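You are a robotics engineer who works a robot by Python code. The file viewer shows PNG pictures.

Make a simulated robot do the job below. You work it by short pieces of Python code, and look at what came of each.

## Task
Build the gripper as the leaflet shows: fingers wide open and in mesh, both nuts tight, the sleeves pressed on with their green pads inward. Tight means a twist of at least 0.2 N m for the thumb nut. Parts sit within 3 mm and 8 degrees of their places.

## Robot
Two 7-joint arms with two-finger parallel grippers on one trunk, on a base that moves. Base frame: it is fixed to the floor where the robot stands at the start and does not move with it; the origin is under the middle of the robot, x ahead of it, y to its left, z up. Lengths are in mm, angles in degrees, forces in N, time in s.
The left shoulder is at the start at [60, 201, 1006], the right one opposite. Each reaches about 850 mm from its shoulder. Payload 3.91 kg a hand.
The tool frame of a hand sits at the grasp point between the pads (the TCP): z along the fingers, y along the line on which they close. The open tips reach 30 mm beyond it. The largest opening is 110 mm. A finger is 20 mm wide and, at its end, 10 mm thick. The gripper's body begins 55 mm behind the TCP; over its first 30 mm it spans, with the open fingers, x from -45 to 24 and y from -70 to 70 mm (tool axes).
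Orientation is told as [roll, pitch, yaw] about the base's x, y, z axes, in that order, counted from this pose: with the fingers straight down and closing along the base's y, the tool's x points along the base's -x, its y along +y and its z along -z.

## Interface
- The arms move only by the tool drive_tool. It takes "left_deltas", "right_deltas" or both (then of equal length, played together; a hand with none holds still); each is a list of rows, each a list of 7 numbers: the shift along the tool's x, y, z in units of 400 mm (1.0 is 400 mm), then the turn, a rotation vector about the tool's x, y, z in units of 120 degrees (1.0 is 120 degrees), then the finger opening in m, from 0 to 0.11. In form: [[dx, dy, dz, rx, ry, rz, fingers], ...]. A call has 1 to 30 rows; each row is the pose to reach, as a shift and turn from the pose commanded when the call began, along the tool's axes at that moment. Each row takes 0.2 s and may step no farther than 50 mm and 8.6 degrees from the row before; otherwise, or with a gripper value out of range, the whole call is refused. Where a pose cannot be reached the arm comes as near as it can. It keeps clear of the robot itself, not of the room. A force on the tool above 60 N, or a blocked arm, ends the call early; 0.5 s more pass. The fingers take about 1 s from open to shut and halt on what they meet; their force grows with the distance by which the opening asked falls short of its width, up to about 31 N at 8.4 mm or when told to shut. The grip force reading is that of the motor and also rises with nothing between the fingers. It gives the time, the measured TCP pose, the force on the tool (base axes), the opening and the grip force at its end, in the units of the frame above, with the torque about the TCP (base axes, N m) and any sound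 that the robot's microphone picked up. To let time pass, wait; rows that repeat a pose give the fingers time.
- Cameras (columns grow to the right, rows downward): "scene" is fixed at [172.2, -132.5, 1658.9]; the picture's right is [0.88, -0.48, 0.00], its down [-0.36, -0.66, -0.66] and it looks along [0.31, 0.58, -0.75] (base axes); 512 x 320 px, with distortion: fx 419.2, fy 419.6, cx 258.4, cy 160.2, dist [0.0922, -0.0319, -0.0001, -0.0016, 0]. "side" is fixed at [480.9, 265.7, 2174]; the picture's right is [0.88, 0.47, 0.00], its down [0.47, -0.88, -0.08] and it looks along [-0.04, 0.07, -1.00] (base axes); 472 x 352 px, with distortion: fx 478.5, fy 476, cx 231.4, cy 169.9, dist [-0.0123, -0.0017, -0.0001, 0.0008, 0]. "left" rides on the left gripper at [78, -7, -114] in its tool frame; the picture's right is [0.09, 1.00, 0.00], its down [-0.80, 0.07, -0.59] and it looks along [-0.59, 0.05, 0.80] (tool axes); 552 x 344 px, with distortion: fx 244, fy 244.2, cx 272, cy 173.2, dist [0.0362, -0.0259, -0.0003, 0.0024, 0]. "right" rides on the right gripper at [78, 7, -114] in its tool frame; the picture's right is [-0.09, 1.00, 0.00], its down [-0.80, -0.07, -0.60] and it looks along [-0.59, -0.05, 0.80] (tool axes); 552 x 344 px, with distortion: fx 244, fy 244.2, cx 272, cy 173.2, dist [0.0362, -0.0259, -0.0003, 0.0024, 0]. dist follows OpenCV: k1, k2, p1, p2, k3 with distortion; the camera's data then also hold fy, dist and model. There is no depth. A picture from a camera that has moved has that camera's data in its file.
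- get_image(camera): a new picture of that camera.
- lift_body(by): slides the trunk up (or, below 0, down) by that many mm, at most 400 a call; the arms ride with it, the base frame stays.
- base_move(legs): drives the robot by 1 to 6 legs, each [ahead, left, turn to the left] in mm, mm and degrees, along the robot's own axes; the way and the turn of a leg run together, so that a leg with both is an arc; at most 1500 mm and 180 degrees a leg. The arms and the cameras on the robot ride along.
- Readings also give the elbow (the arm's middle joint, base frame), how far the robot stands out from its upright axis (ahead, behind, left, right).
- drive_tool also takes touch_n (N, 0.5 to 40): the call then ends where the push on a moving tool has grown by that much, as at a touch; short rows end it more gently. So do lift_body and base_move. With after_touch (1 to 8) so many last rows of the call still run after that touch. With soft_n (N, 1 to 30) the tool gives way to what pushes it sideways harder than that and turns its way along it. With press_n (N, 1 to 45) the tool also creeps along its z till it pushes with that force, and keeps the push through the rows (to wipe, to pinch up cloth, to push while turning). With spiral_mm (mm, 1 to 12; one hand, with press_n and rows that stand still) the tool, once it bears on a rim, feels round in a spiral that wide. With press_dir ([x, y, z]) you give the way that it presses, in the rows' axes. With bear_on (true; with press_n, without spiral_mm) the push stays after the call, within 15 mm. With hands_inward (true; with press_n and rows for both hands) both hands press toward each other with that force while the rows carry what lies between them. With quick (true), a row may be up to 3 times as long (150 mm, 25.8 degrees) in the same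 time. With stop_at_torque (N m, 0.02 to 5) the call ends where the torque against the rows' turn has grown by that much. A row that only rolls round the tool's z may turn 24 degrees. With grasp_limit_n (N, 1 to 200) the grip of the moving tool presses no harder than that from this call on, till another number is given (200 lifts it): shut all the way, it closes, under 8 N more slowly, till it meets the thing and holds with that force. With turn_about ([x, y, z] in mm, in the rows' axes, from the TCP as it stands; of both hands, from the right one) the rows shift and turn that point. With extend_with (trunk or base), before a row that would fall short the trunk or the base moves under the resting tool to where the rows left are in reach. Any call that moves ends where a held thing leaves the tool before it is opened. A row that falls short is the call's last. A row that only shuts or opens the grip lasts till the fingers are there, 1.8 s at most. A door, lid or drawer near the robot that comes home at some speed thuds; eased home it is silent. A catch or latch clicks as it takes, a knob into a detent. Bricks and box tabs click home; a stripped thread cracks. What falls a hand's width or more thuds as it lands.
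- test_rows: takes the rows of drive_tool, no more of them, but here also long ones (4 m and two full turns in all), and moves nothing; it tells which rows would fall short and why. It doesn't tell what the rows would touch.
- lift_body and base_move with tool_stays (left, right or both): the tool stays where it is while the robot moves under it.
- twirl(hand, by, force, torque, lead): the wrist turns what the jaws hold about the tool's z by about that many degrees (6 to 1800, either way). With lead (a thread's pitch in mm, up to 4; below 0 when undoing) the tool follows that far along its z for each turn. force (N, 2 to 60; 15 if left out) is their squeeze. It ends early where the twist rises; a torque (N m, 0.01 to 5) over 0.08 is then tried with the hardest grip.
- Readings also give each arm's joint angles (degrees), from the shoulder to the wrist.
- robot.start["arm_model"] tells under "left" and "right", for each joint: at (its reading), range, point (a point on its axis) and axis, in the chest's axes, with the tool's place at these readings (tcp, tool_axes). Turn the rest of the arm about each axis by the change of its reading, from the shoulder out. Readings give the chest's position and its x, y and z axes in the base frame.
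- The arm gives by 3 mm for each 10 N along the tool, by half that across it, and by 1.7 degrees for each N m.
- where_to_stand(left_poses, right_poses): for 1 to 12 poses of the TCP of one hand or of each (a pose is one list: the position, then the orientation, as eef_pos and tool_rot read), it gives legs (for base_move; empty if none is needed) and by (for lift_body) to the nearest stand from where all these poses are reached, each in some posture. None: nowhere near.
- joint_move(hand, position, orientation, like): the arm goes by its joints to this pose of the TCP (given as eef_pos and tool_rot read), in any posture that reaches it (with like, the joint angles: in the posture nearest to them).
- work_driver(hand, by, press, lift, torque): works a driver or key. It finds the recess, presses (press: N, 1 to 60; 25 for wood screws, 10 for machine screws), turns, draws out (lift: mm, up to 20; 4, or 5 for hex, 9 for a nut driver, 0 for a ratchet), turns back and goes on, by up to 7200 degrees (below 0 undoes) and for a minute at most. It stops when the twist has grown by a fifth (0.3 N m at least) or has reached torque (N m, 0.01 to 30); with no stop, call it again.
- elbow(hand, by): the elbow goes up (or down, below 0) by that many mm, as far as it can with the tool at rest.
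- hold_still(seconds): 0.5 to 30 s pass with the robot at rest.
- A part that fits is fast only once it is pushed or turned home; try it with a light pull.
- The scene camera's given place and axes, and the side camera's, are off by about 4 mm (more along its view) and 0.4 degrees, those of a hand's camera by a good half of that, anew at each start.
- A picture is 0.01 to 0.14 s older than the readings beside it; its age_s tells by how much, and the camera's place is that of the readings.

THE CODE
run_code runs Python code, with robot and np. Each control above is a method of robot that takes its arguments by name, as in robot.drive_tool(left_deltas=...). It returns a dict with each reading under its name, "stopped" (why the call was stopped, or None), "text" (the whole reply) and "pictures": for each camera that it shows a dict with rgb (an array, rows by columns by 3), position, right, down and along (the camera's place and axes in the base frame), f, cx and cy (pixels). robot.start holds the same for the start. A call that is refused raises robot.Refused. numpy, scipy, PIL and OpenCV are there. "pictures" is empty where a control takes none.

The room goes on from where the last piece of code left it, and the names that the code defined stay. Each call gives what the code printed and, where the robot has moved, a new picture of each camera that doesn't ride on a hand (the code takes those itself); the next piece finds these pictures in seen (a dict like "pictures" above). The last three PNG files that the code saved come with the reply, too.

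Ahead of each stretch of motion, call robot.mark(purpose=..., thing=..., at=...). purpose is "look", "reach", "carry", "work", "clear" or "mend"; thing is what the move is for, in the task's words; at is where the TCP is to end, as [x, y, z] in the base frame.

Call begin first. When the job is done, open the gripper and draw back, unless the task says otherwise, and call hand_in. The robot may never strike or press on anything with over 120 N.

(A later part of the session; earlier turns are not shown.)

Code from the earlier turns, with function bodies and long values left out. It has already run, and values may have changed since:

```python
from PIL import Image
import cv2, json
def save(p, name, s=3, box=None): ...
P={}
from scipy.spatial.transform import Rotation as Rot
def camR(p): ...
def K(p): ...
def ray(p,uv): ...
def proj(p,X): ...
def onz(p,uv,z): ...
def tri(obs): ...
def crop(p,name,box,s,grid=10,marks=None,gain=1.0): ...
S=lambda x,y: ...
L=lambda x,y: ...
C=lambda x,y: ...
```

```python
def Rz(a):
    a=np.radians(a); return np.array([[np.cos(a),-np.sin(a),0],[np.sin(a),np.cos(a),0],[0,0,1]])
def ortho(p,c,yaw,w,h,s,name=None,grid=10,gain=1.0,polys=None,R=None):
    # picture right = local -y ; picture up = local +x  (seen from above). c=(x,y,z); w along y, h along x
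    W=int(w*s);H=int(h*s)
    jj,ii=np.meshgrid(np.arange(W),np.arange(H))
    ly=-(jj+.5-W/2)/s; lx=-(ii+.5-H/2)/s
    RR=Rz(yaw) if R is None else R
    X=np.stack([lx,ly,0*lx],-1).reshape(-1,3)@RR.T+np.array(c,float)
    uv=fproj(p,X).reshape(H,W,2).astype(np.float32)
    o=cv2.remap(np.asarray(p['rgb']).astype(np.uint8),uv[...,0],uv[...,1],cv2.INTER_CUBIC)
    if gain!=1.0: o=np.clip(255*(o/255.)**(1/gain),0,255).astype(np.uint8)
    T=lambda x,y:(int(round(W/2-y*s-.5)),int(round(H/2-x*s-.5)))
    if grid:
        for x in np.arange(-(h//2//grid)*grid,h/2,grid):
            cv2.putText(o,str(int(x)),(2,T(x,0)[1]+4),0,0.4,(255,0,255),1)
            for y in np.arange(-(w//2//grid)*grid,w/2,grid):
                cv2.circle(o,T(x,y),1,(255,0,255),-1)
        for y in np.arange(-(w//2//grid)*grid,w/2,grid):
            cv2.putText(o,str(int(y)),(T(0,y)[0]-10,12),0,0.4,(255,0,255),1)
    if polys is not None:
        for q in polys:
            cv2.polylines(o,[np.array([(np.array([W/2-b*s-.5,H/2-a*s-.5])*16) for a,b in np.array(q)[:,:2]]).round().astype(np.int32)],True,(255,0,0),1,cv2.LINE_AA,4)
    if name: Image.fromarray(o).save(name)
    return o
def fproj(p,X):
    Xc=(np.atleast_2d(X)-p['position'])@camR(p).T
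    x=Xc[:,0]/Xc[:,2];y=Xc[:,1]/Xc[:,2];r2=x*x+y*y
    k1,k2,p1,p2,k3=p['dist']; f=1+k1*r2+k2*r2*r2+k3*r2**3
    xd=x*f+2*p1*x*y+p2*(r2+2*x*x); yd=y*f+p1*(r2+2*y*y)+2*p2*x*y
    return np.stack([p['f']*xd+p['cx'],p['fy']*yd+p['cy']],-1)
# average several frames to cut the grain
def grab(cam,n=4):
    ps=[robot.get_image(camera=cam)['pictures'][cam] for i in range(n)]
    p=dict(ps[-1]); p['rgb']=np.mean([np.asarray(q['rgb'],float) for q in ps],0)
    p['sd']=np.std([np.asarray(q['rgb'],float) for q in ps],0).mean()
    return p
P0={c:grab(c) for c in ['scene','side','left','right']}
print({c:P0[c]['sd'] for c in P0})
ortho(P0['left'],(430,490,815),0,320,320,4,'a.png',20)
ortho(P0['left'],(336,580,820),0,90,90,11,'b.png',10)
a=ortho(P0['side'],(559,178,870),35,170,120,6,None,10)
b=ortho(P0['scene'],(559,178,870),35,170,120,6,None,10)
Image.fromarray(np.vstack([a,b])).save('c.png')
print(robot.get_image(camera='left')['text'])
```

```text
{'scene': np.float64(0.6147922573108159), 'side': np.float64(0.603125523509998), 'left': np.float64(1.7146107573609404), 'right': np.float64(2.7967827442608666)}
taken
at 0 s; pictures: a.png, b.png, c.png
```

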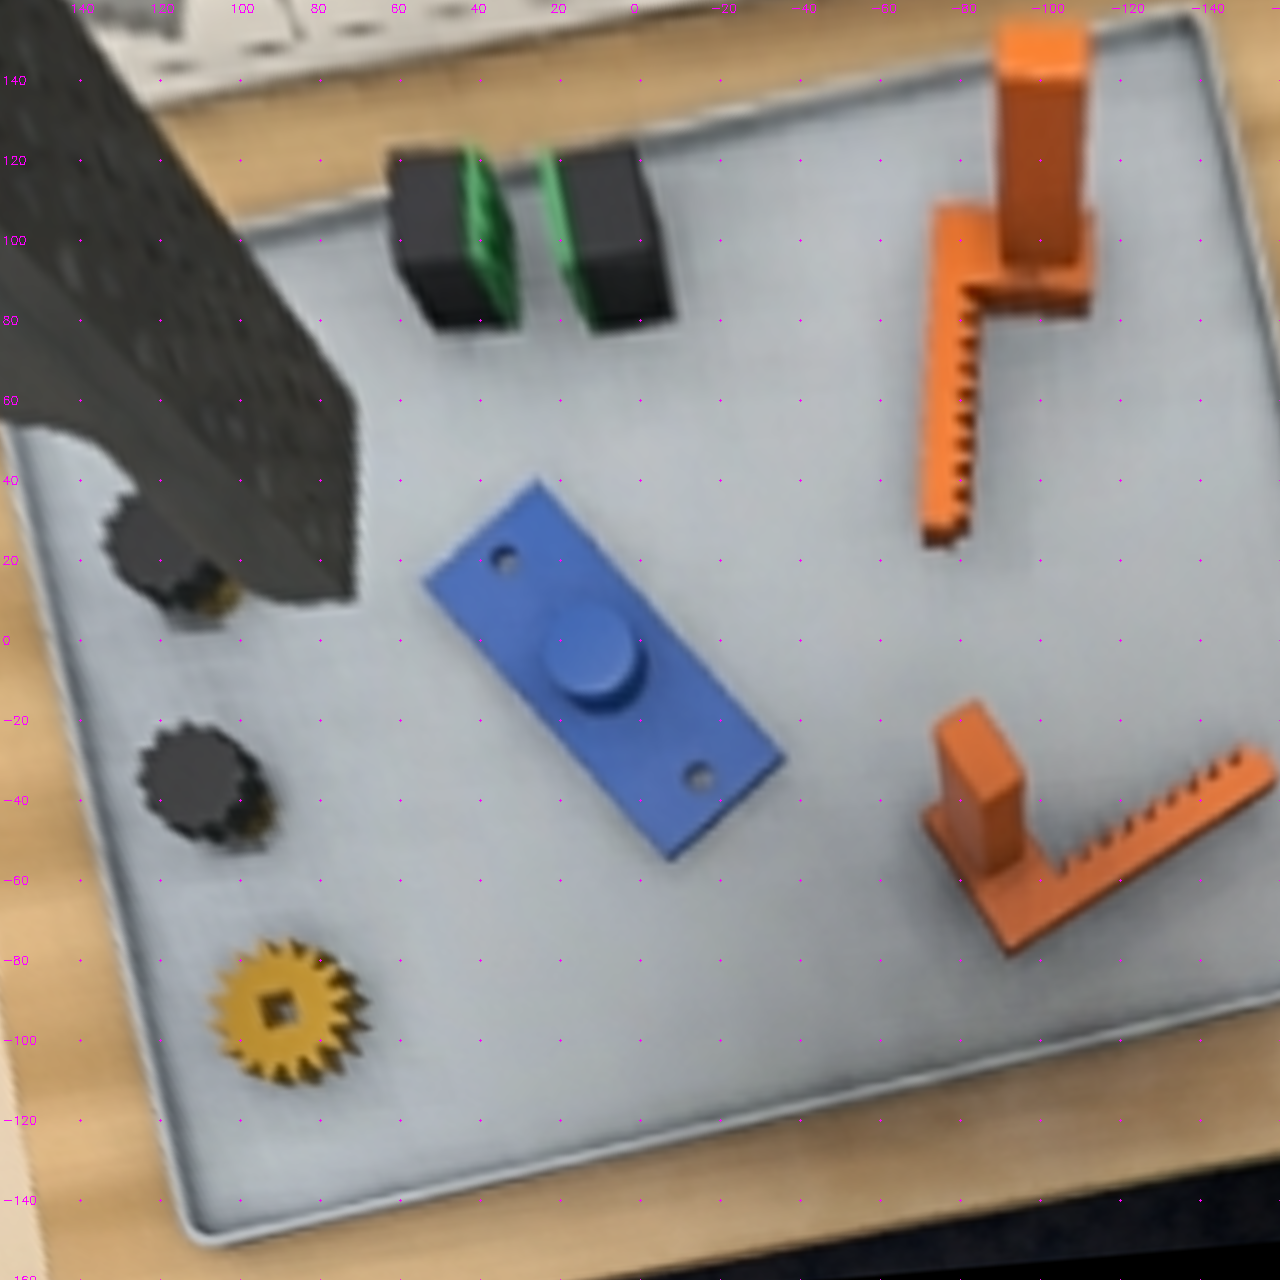

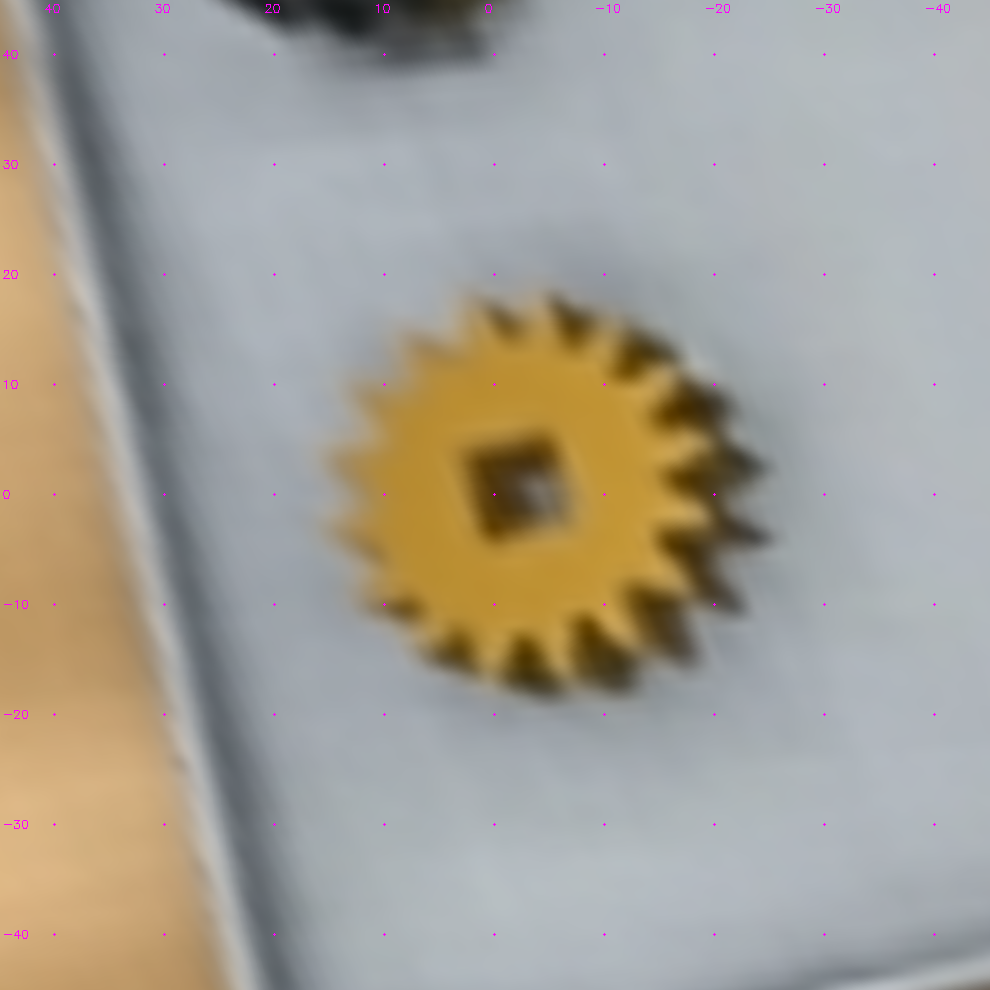

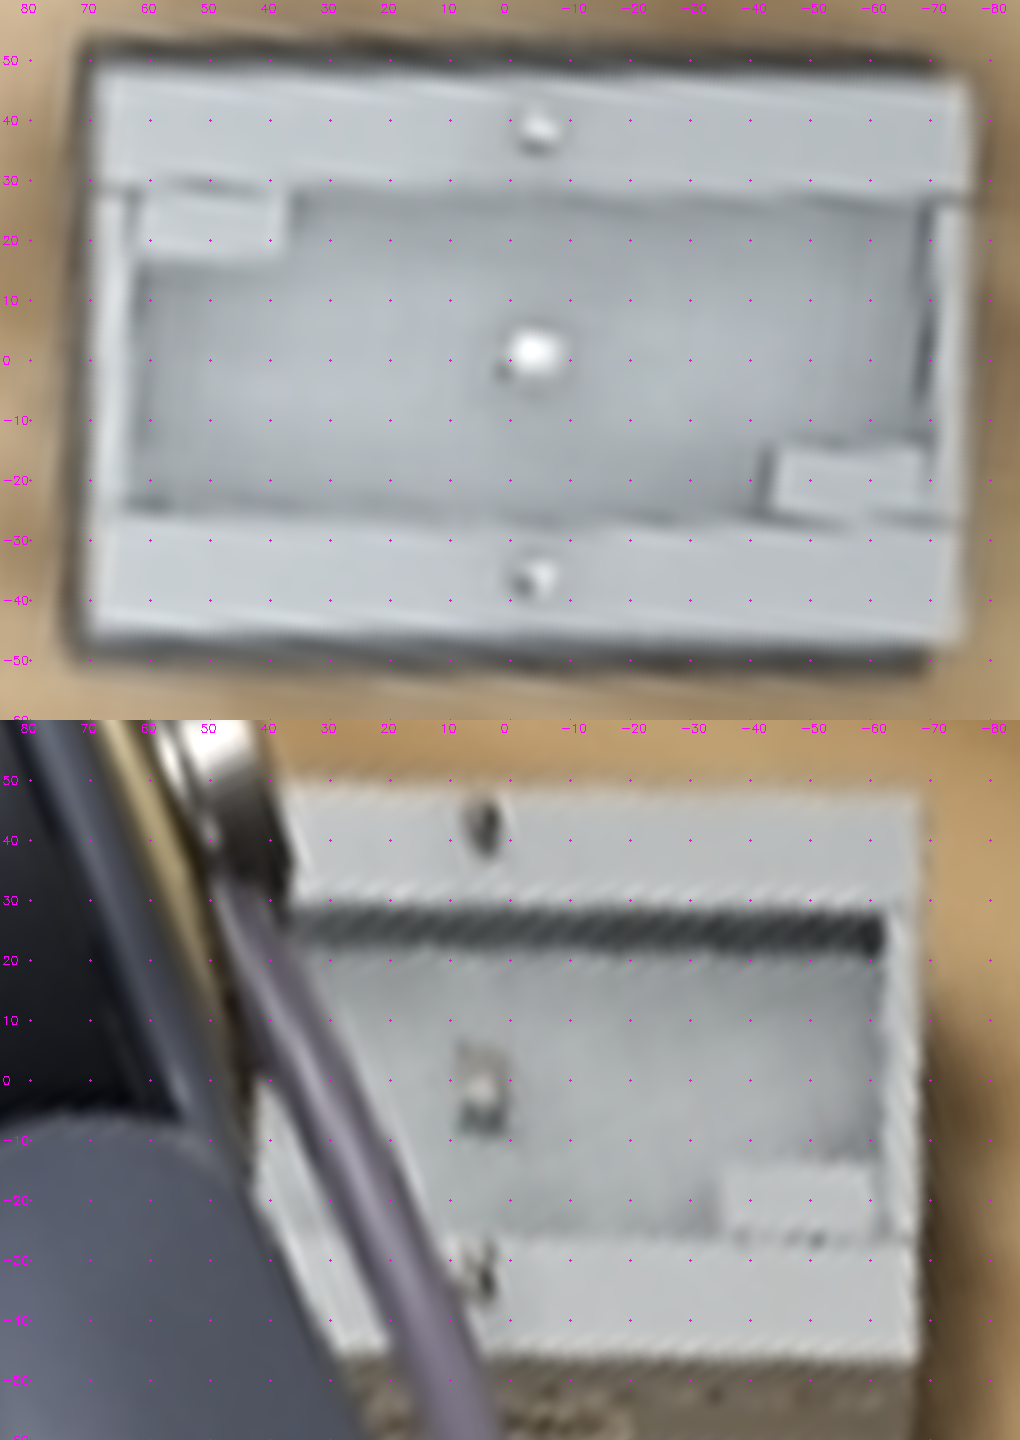

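```python
from scipy.spatial.transform import Slerp
R0=np.diag([-1.,1,-1])
def Rtool(rpy): return Rot.from_euler('xyz',rpy,degrees=True).as_matrix()@R0
def rpy_of(R): return Rot.from_matrix(R@R0).as_euler('xyz',degrees=True)
LOG=[]
ST={'r':robot.start}
# commanded pose, kept by dead reckoning
CMD={h:[np.array(robot.start[h+'_eef_pos'],float),Rtool([0,0,0]),0.11] for h in ['left','right']}
CMD['left'][0]=np.array([343.4,403.8,1071.6])
def show(r,h='left'):
    ST['r']=r; LOG.append({k:v for k,v in r.items() if k!='pictures'})
    print('t',r.get('t'),'stop:',r.get('stopped'),'| pos',r.get(h+'_eef_pos'),'rot',r.get(h+'_tool_rot'),'F',r.get(h+'_wrist_force'),'T',r.get(h+'_torque'),'w',r.get(h+'_gripper_width'),'gf',r.get(h+'_finger_force'),'\n   q',r.get(h+'_joint angles'),'cmd',CMD[h][0],rpy_of(CMD[h][1]))
def rows_from(h,poses):
    p0,Rc,_=CMD[h]; rows=[]
    for p,R,g in poses:
        d=Rc.T@(np.array(p)-p0)/400; w=Rot.from_matrix(Rc.T@R).as_rotvec(degrees=True)/120
        rows.append([float(x) for x in d]+[float(x) for x in w]+[float(np.clip(g,0,0.11))])
    return rows
def path(h,pts,rpy=None,g=None,vmax=38,wmax=7.5,n=None,rwin=(0,1),gwin=(0,1),rad=40):
    # rounded polyline from the commanded pose through pts, eased at both ends
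    p0,Rc,g0=CMD[h]; Rg=Rc if rpy is None else Rtool(rpy); g=g0 if g is None else g
    Q=[p0]+[np.array(q,float) for q in pts]; D=[Q[0]]
    for i in range(1,len(Q)-1):
        a,b,c=Q[i-1],Q[i],Q[i+1]; la,lc=np.linalg.norm(a-b),np.linalg.norm(c-b)
        A=b+(a-b)/la*min(rad,la*0.5); Cc=b+(c-b)/lc*min(rad,lc*0.5)
        for t in np.linspace(0,1,12): D.append((1-t)**2*A+2*t*(1-t)*b+t*t*Cc)
    D.append(Q[-1]); D=np.array(D); s=np.r_[0,np.cumsum(np.linalg.norm(np.diff(D,axis=0),axis=1))]
    rv=Rot.from_matrix(Rg@Rc.T).as_rotvec(); ang=np.degrees(np.linalg.norm(rv))
    def ease(t,a=0.25):
        v=1/(1-a); return np.where(t<a,v*t*t/(2*a),np.where(t>1-a,1-v*(1-t)**2/(2*a),v*(t-a/2)))
    if n is None: n=int(max(2,np.ceil(s[-1]*1.34/vmax),np.ceil(ang*1.34/wmax/(rwin[1]-rwin[0]))))
    out=[]
    for k in range(1,n+1):
        t=k/n; u=float(ease(t))
        p=np.array([np.interp(u*s[-1],s,D[:,j]) for j in range(3)]) if s[-1]>1e-6 else p0.copy()
        ur=float(ease(np.clip((t-rwin[0])/(rwin[1]-rwin[0]),0,1))); ug=float(np.clip((t-gwin[0])/(gwin[1]-gwin[0]),0,1))
        out.append((p,Rot.from_rotvec(rv*ur).as_matrix()@Rc,g0+(g-g0)*ug))
    return out
def run(h,poses,**kw):
    assert len(poses)<=30,len(poses)
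    r=robot.drive_tool(**{h+'_deltas':rows_from(h,poses)},**kw)
    CMD[h]=[np.array(poses[-1][0],float),poses[-1][1],poses[-1][2]]
    if r['stopped'] or 'press_n' in kw or 'soft_n' in kw:
        CMD[h][0]=np.array(r[h+'_eef_pos'],float); CMD[h][1]=Rtool(r[h+'_tool_rot'])
    show(r,h); return r
V={}
def look(name,cam='left',n=4):
    p=grab(cam,n); p['cmd']=[np.array(x).copy() for x in CMD[cam]] if cam in CMD else None
    p['read']={k:v for k,v in ST['r'].items() if k!='pictures'}; V[name]=p
    if cam in CMD:
        R=CMD[cam][1]; print(name,'cam in cmd frame',R.T@(p['position']-CMD[cam][0]),'axes',(camR(p)@R).round(4).tolist())
    return p
V['start']=P0['left']; V['start']['cmd']=[np.array(x).copy() for x in CMD['left']]
ps=path('left',[(337,582,905)],[0,0,23],0.046)
print(len(ps)); print(robot.test_rows(left_deltas=rows_from('left',ps))['text'])
robot.mark(purpose='reach',thing='gear',at=[337,582,905])
r=run('left',ps); print(r['text']); print(r['pictures'].keys())
p=look('g1'); save(p,'a.png',2.5)
```

```text
9
every row is in reach
t 3.0 stop: None | pos [335.1, 580.3, 906.7] rot [0.0, 0.3, 23.1] F [0.2, -0.4, -0.7] T [0.04, 0.0, 0.03] w 46.1 gf 0.0 
   q [38.6, 21.5, -14.3, 84.9, -8.6, 58.8, -24.7] cmd [337. 582. 905.] [ 0.  0. 23.]
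t: 3.0
left_eef_pos: [335.1, 580.3, 906.7]
left_tool_rot: [0.0, 0.3, 23.1]
left_wrist_force: [0.2, -0.4, -0.7]
left_torque: [0.04, 0.0, 0.03]
left_gripper_width: 46.1
left_finger_force: 0.0
left_joint angles: [38.6, 21.5, -14.3, 84.9, -8.6, 58.8, -24.7]
left_elbow: [155.3, 381.8, 1272.1]
right_eef_pos: [306.7, 44.6, 1110.9]
right_tool_rot: [-0.1, 0.0, -0.1]
right_wrist_force: [0.4, -0.4, -0.2]
right_torque: [0.03, 0.01, 0.01]
right_gripper_width: 110.1
right_finger_force: 0.2
right_joint angles: [-44.1, 21.8, 13.3, 88.6, -15.6, 87.5, 60.3]
right_elbow: [149.2, -227.6, 1329.9]
left joints allow a turn about the tool's z of: [160.0, -240.0]
trunk travel left (down, up): [-450.0, 140.0]
robot x, y, heading: [-1.7, -0.6, 0.1]
stands out: [392.0, 287.0, 642.0, 298.0]
chest position: [1.4, 0.9, 1005.1]
chest axes: [[1.0, 0.0, -0.0012], [0.0, 1.0, -0.0012], [0.0012, 0.0012, 1.0]]
dict_keys([])
g1 cam in cmd frame [  79.98  -10.05 -116.5 ] axes [[0.0889, 0.996, -0.0014], [-0.8051, 0.071, -0.5889], [-0.5865, 0.0535, 0.8082]]
at 3 s; pictures: scene, side, a.png
```

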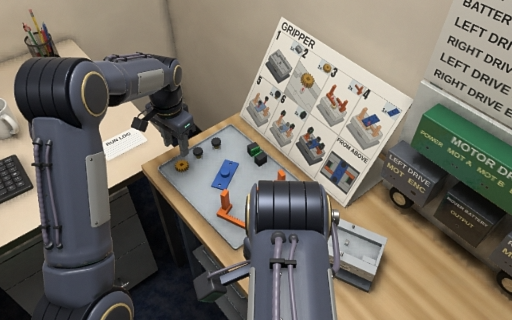

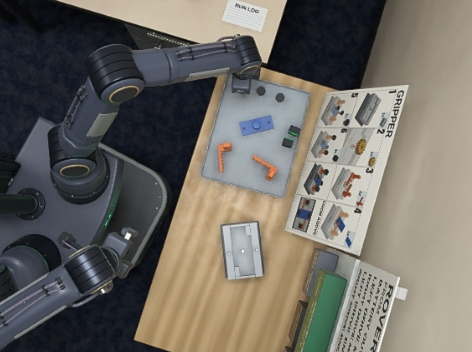

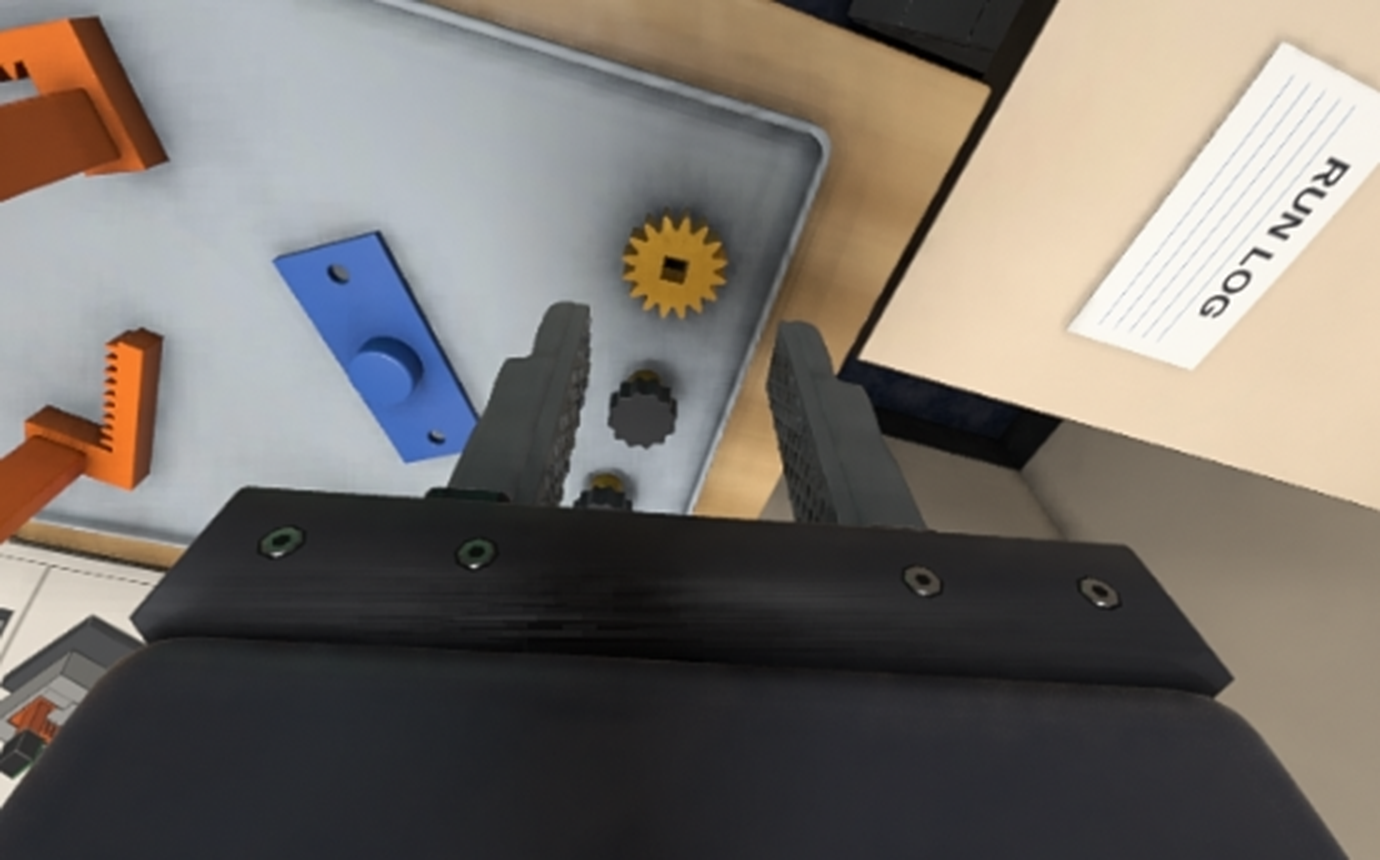

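```python
r=robot.get_image(camera='left'); print({k:v for k,v in r.items() if k!='pictures'})
for p,rd,h in [(P0['left'],robot.start,'left'),(V['g1'],V['g1']['read'],'left'),(P0['right'],robot.start,'right')]:
    R=Rtool(rd[h+'_tool_rot']); print(R.T@(p['position']-rd[h+'_eef_pos']),(camR(p)@R).round(4).tolist(), p['position'])
for i in range(3):
    q=robot.get_image(camera='left')['pictures']['left']; print(q['position'],q['along'].round(4).tolist())
crop(V['g1'],'a.png',(170,70,380,215),7,gain=1.6)
crop(V['start'],'b.png',(110,105,460,215),4,gain=1.6)
ortho(V['g1'],(336,580,820),0,90,90,11,'c.png',10)
```

```text
{'stopped': None, 'text': 'taken', 'taken': ''}
[  79.5    -6.9  -113.46] [[0.0872, 0.9962, 0.0017], [-0.8003, 0.0711, -0.5954], [-0.5932, 0.0505, 0.8034]] [ 265.2  397.2 1185.3]
[  78.19   -9.09 -114.39] [[0.0871, 0.9962, -0.0009], [-0.8021, 0.0696, -0.5931], [-0.5908, 0.0524, 0.8051]] [ 267.3  541.5 1021.5]
[  78.31    7.96 -114.81] [[-0.0867, 0.9962, 0.0011], [-0.8018, -0.0691, -0.5936], [-0.5913, -0.0524, 0.8048]] [ 228.4   53.1 1225.8]
[ 267.3  541.5 1021.5] [0.5189, 0.2783, -0.8082]
[ 267.3  541.5 1021.5] [0.5189, 0.2783, -0.8082]
[ 267.3  541.5 1021.5] [0.5189, 0.2783, -0.8082]
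at 3 s; pictures: a.png, b.png, c.png
```

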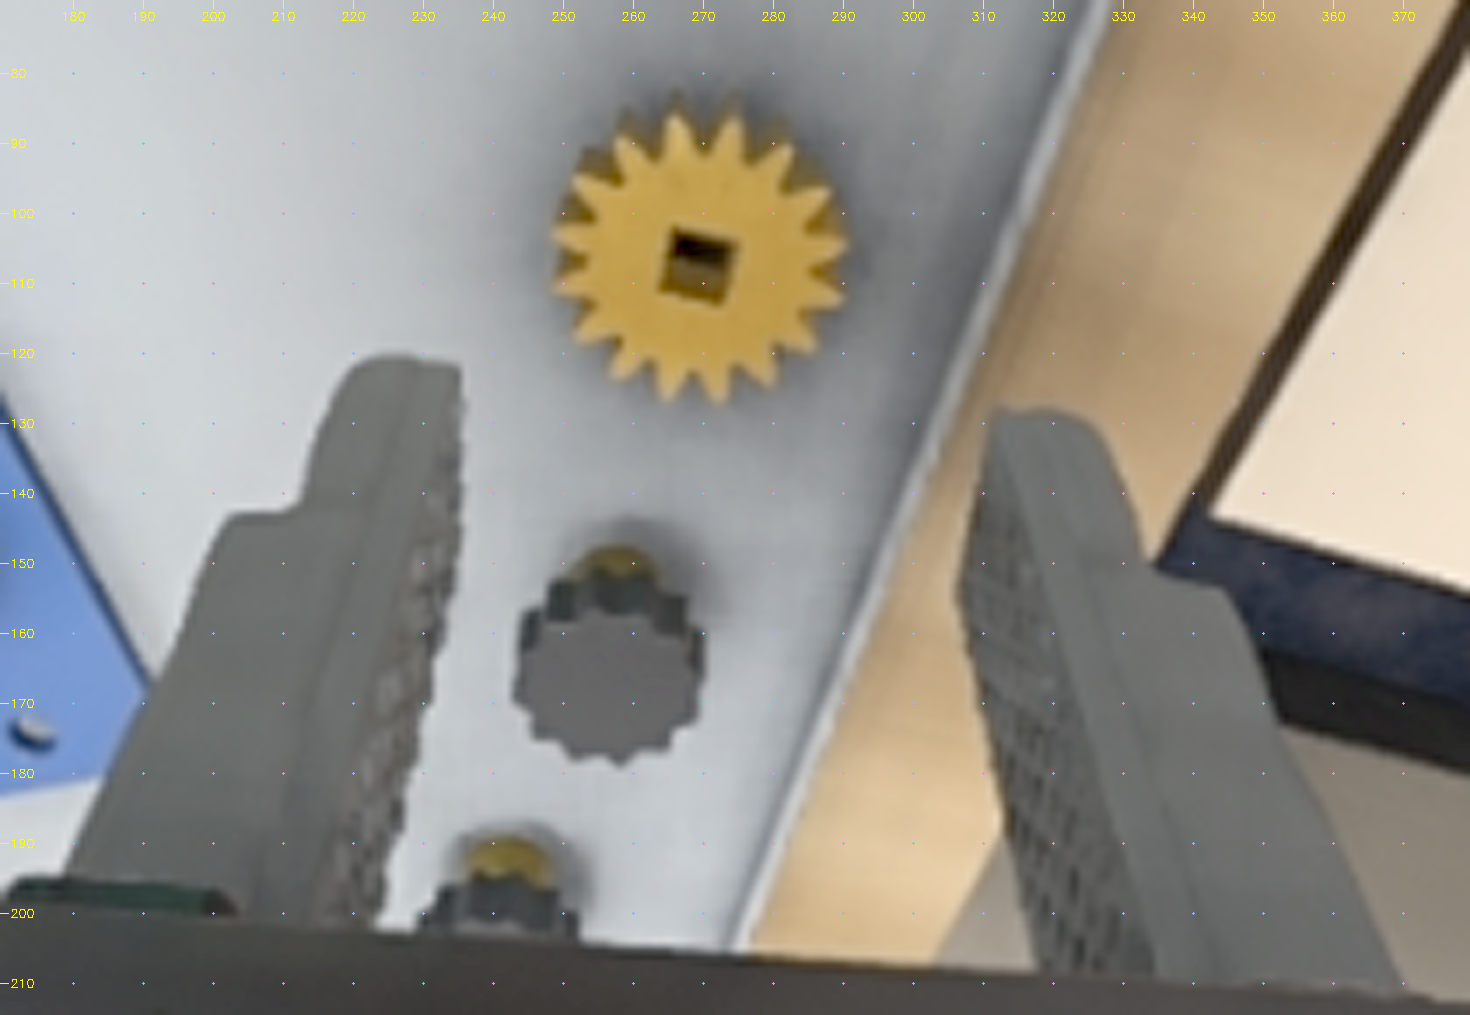

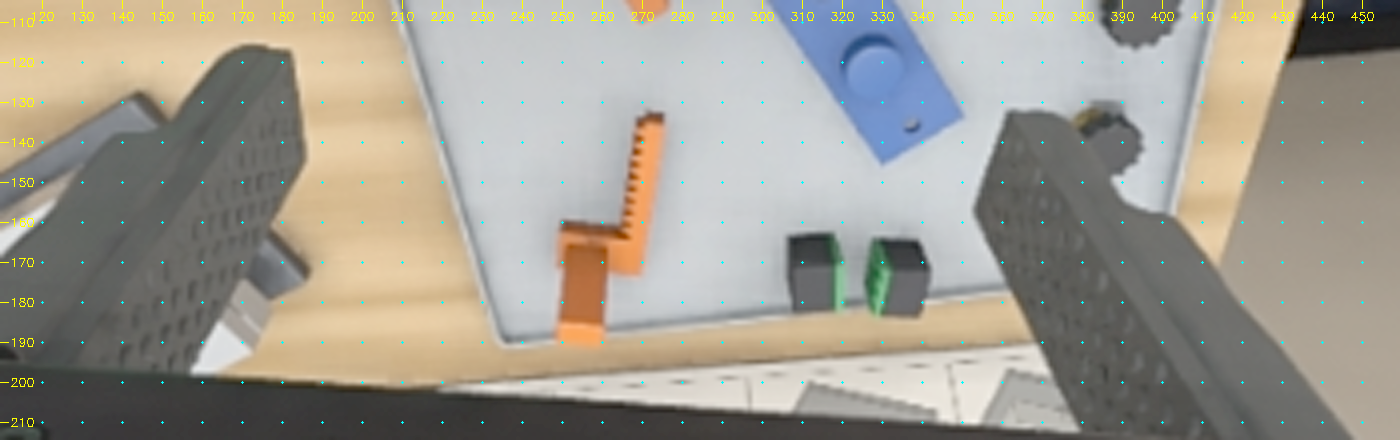

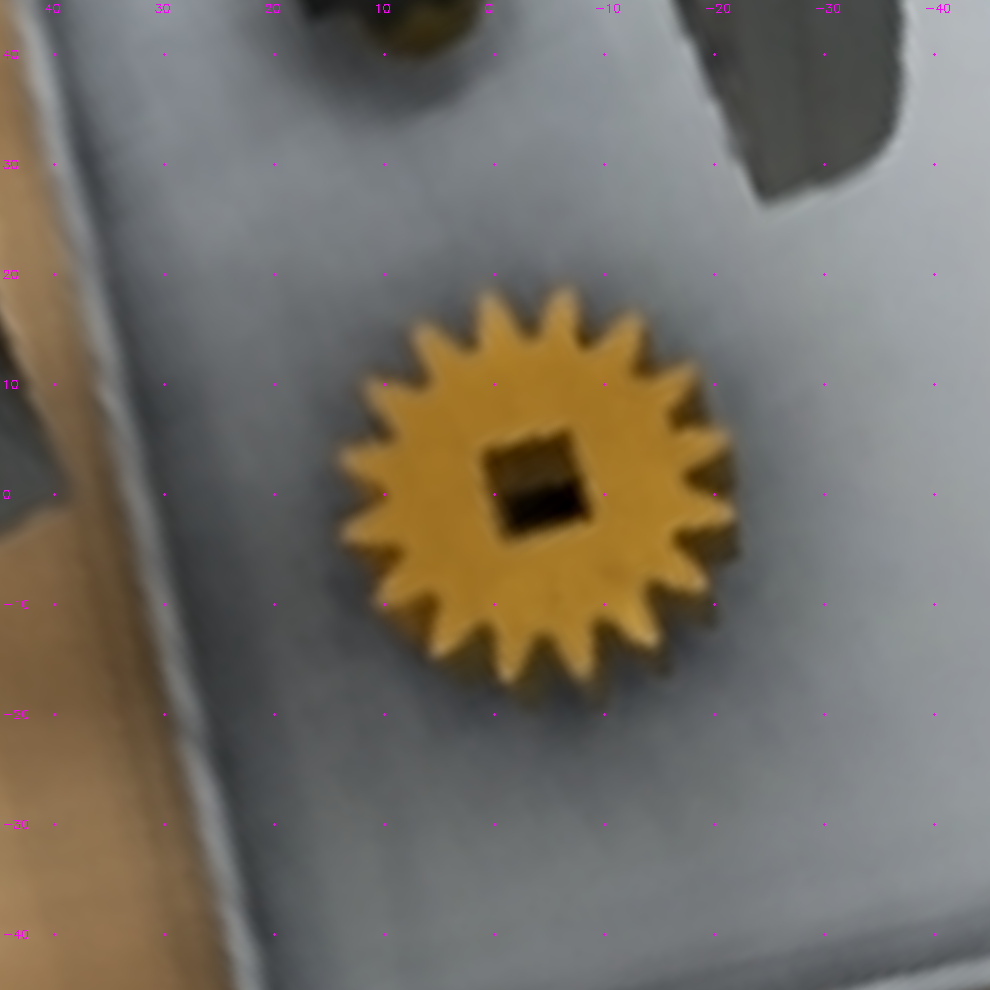

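```python
def toolcam(pos=(78,-7,-114),dr=(0,0,0),base=None):
    p=dict(base if base is not None else V['g1'])
    al=np.array([-0.5913,0.0517,0.8048]); rt=np.array([0.0872,0.9962,0]); al/=np.linalg.norm(al); rt-=al*(al@rt); rt/=np.linalg.norm(rt); dn=np.cross(al,rt)
    M=Rot.from_rotvec(dr,degrees=True).as_matrix()
    p.update(position=np.array(pos,float),right=M@rt,down=M@dn,along=M@al); return p
tc=toolcam()
for w in [46.1,110.2]:
    print(w,fproj(tc,np.array([[10,-w/2,30],[-10,-w/2,30],[10,w/2,30],[-10,w/2,30]])).round(1).tolist())
a=crop(V['g1'],None,(210,112,250,162),14,5,gain=1.6); b=crop(V['g1'],None,(295,115,335,165),14,5,gain=1.6)
c=crop(V['start'],None,(160,108,200,158),14,5,gain=1.6); d=crop(V['start'],None,(343,120,383,170),14,5,gain=1.6)
Image.fromarray(np.vstack([np.hstack([a,b]),np.hstack([c,d])])).save('a.png')
a=ortho(V['g1'],(428,500,812),42,70,120,8,None,10); b=ortho(V['start'],(428,500,812),42,70,120,8,None,10)
Image.fromarray(np.hstack([a,b])).save('b.png')
```

```text
46.1 [[237.6, 122.7], [237.5, 149.7], [309.3, 128.4], [304.1, 154.7]]
110.2 [[186.2, 118.4], [189.9, 146.1], [358.3, 132.1], [349.7, 158.0]]
at 3 s; pictures: a.png, b.png
```

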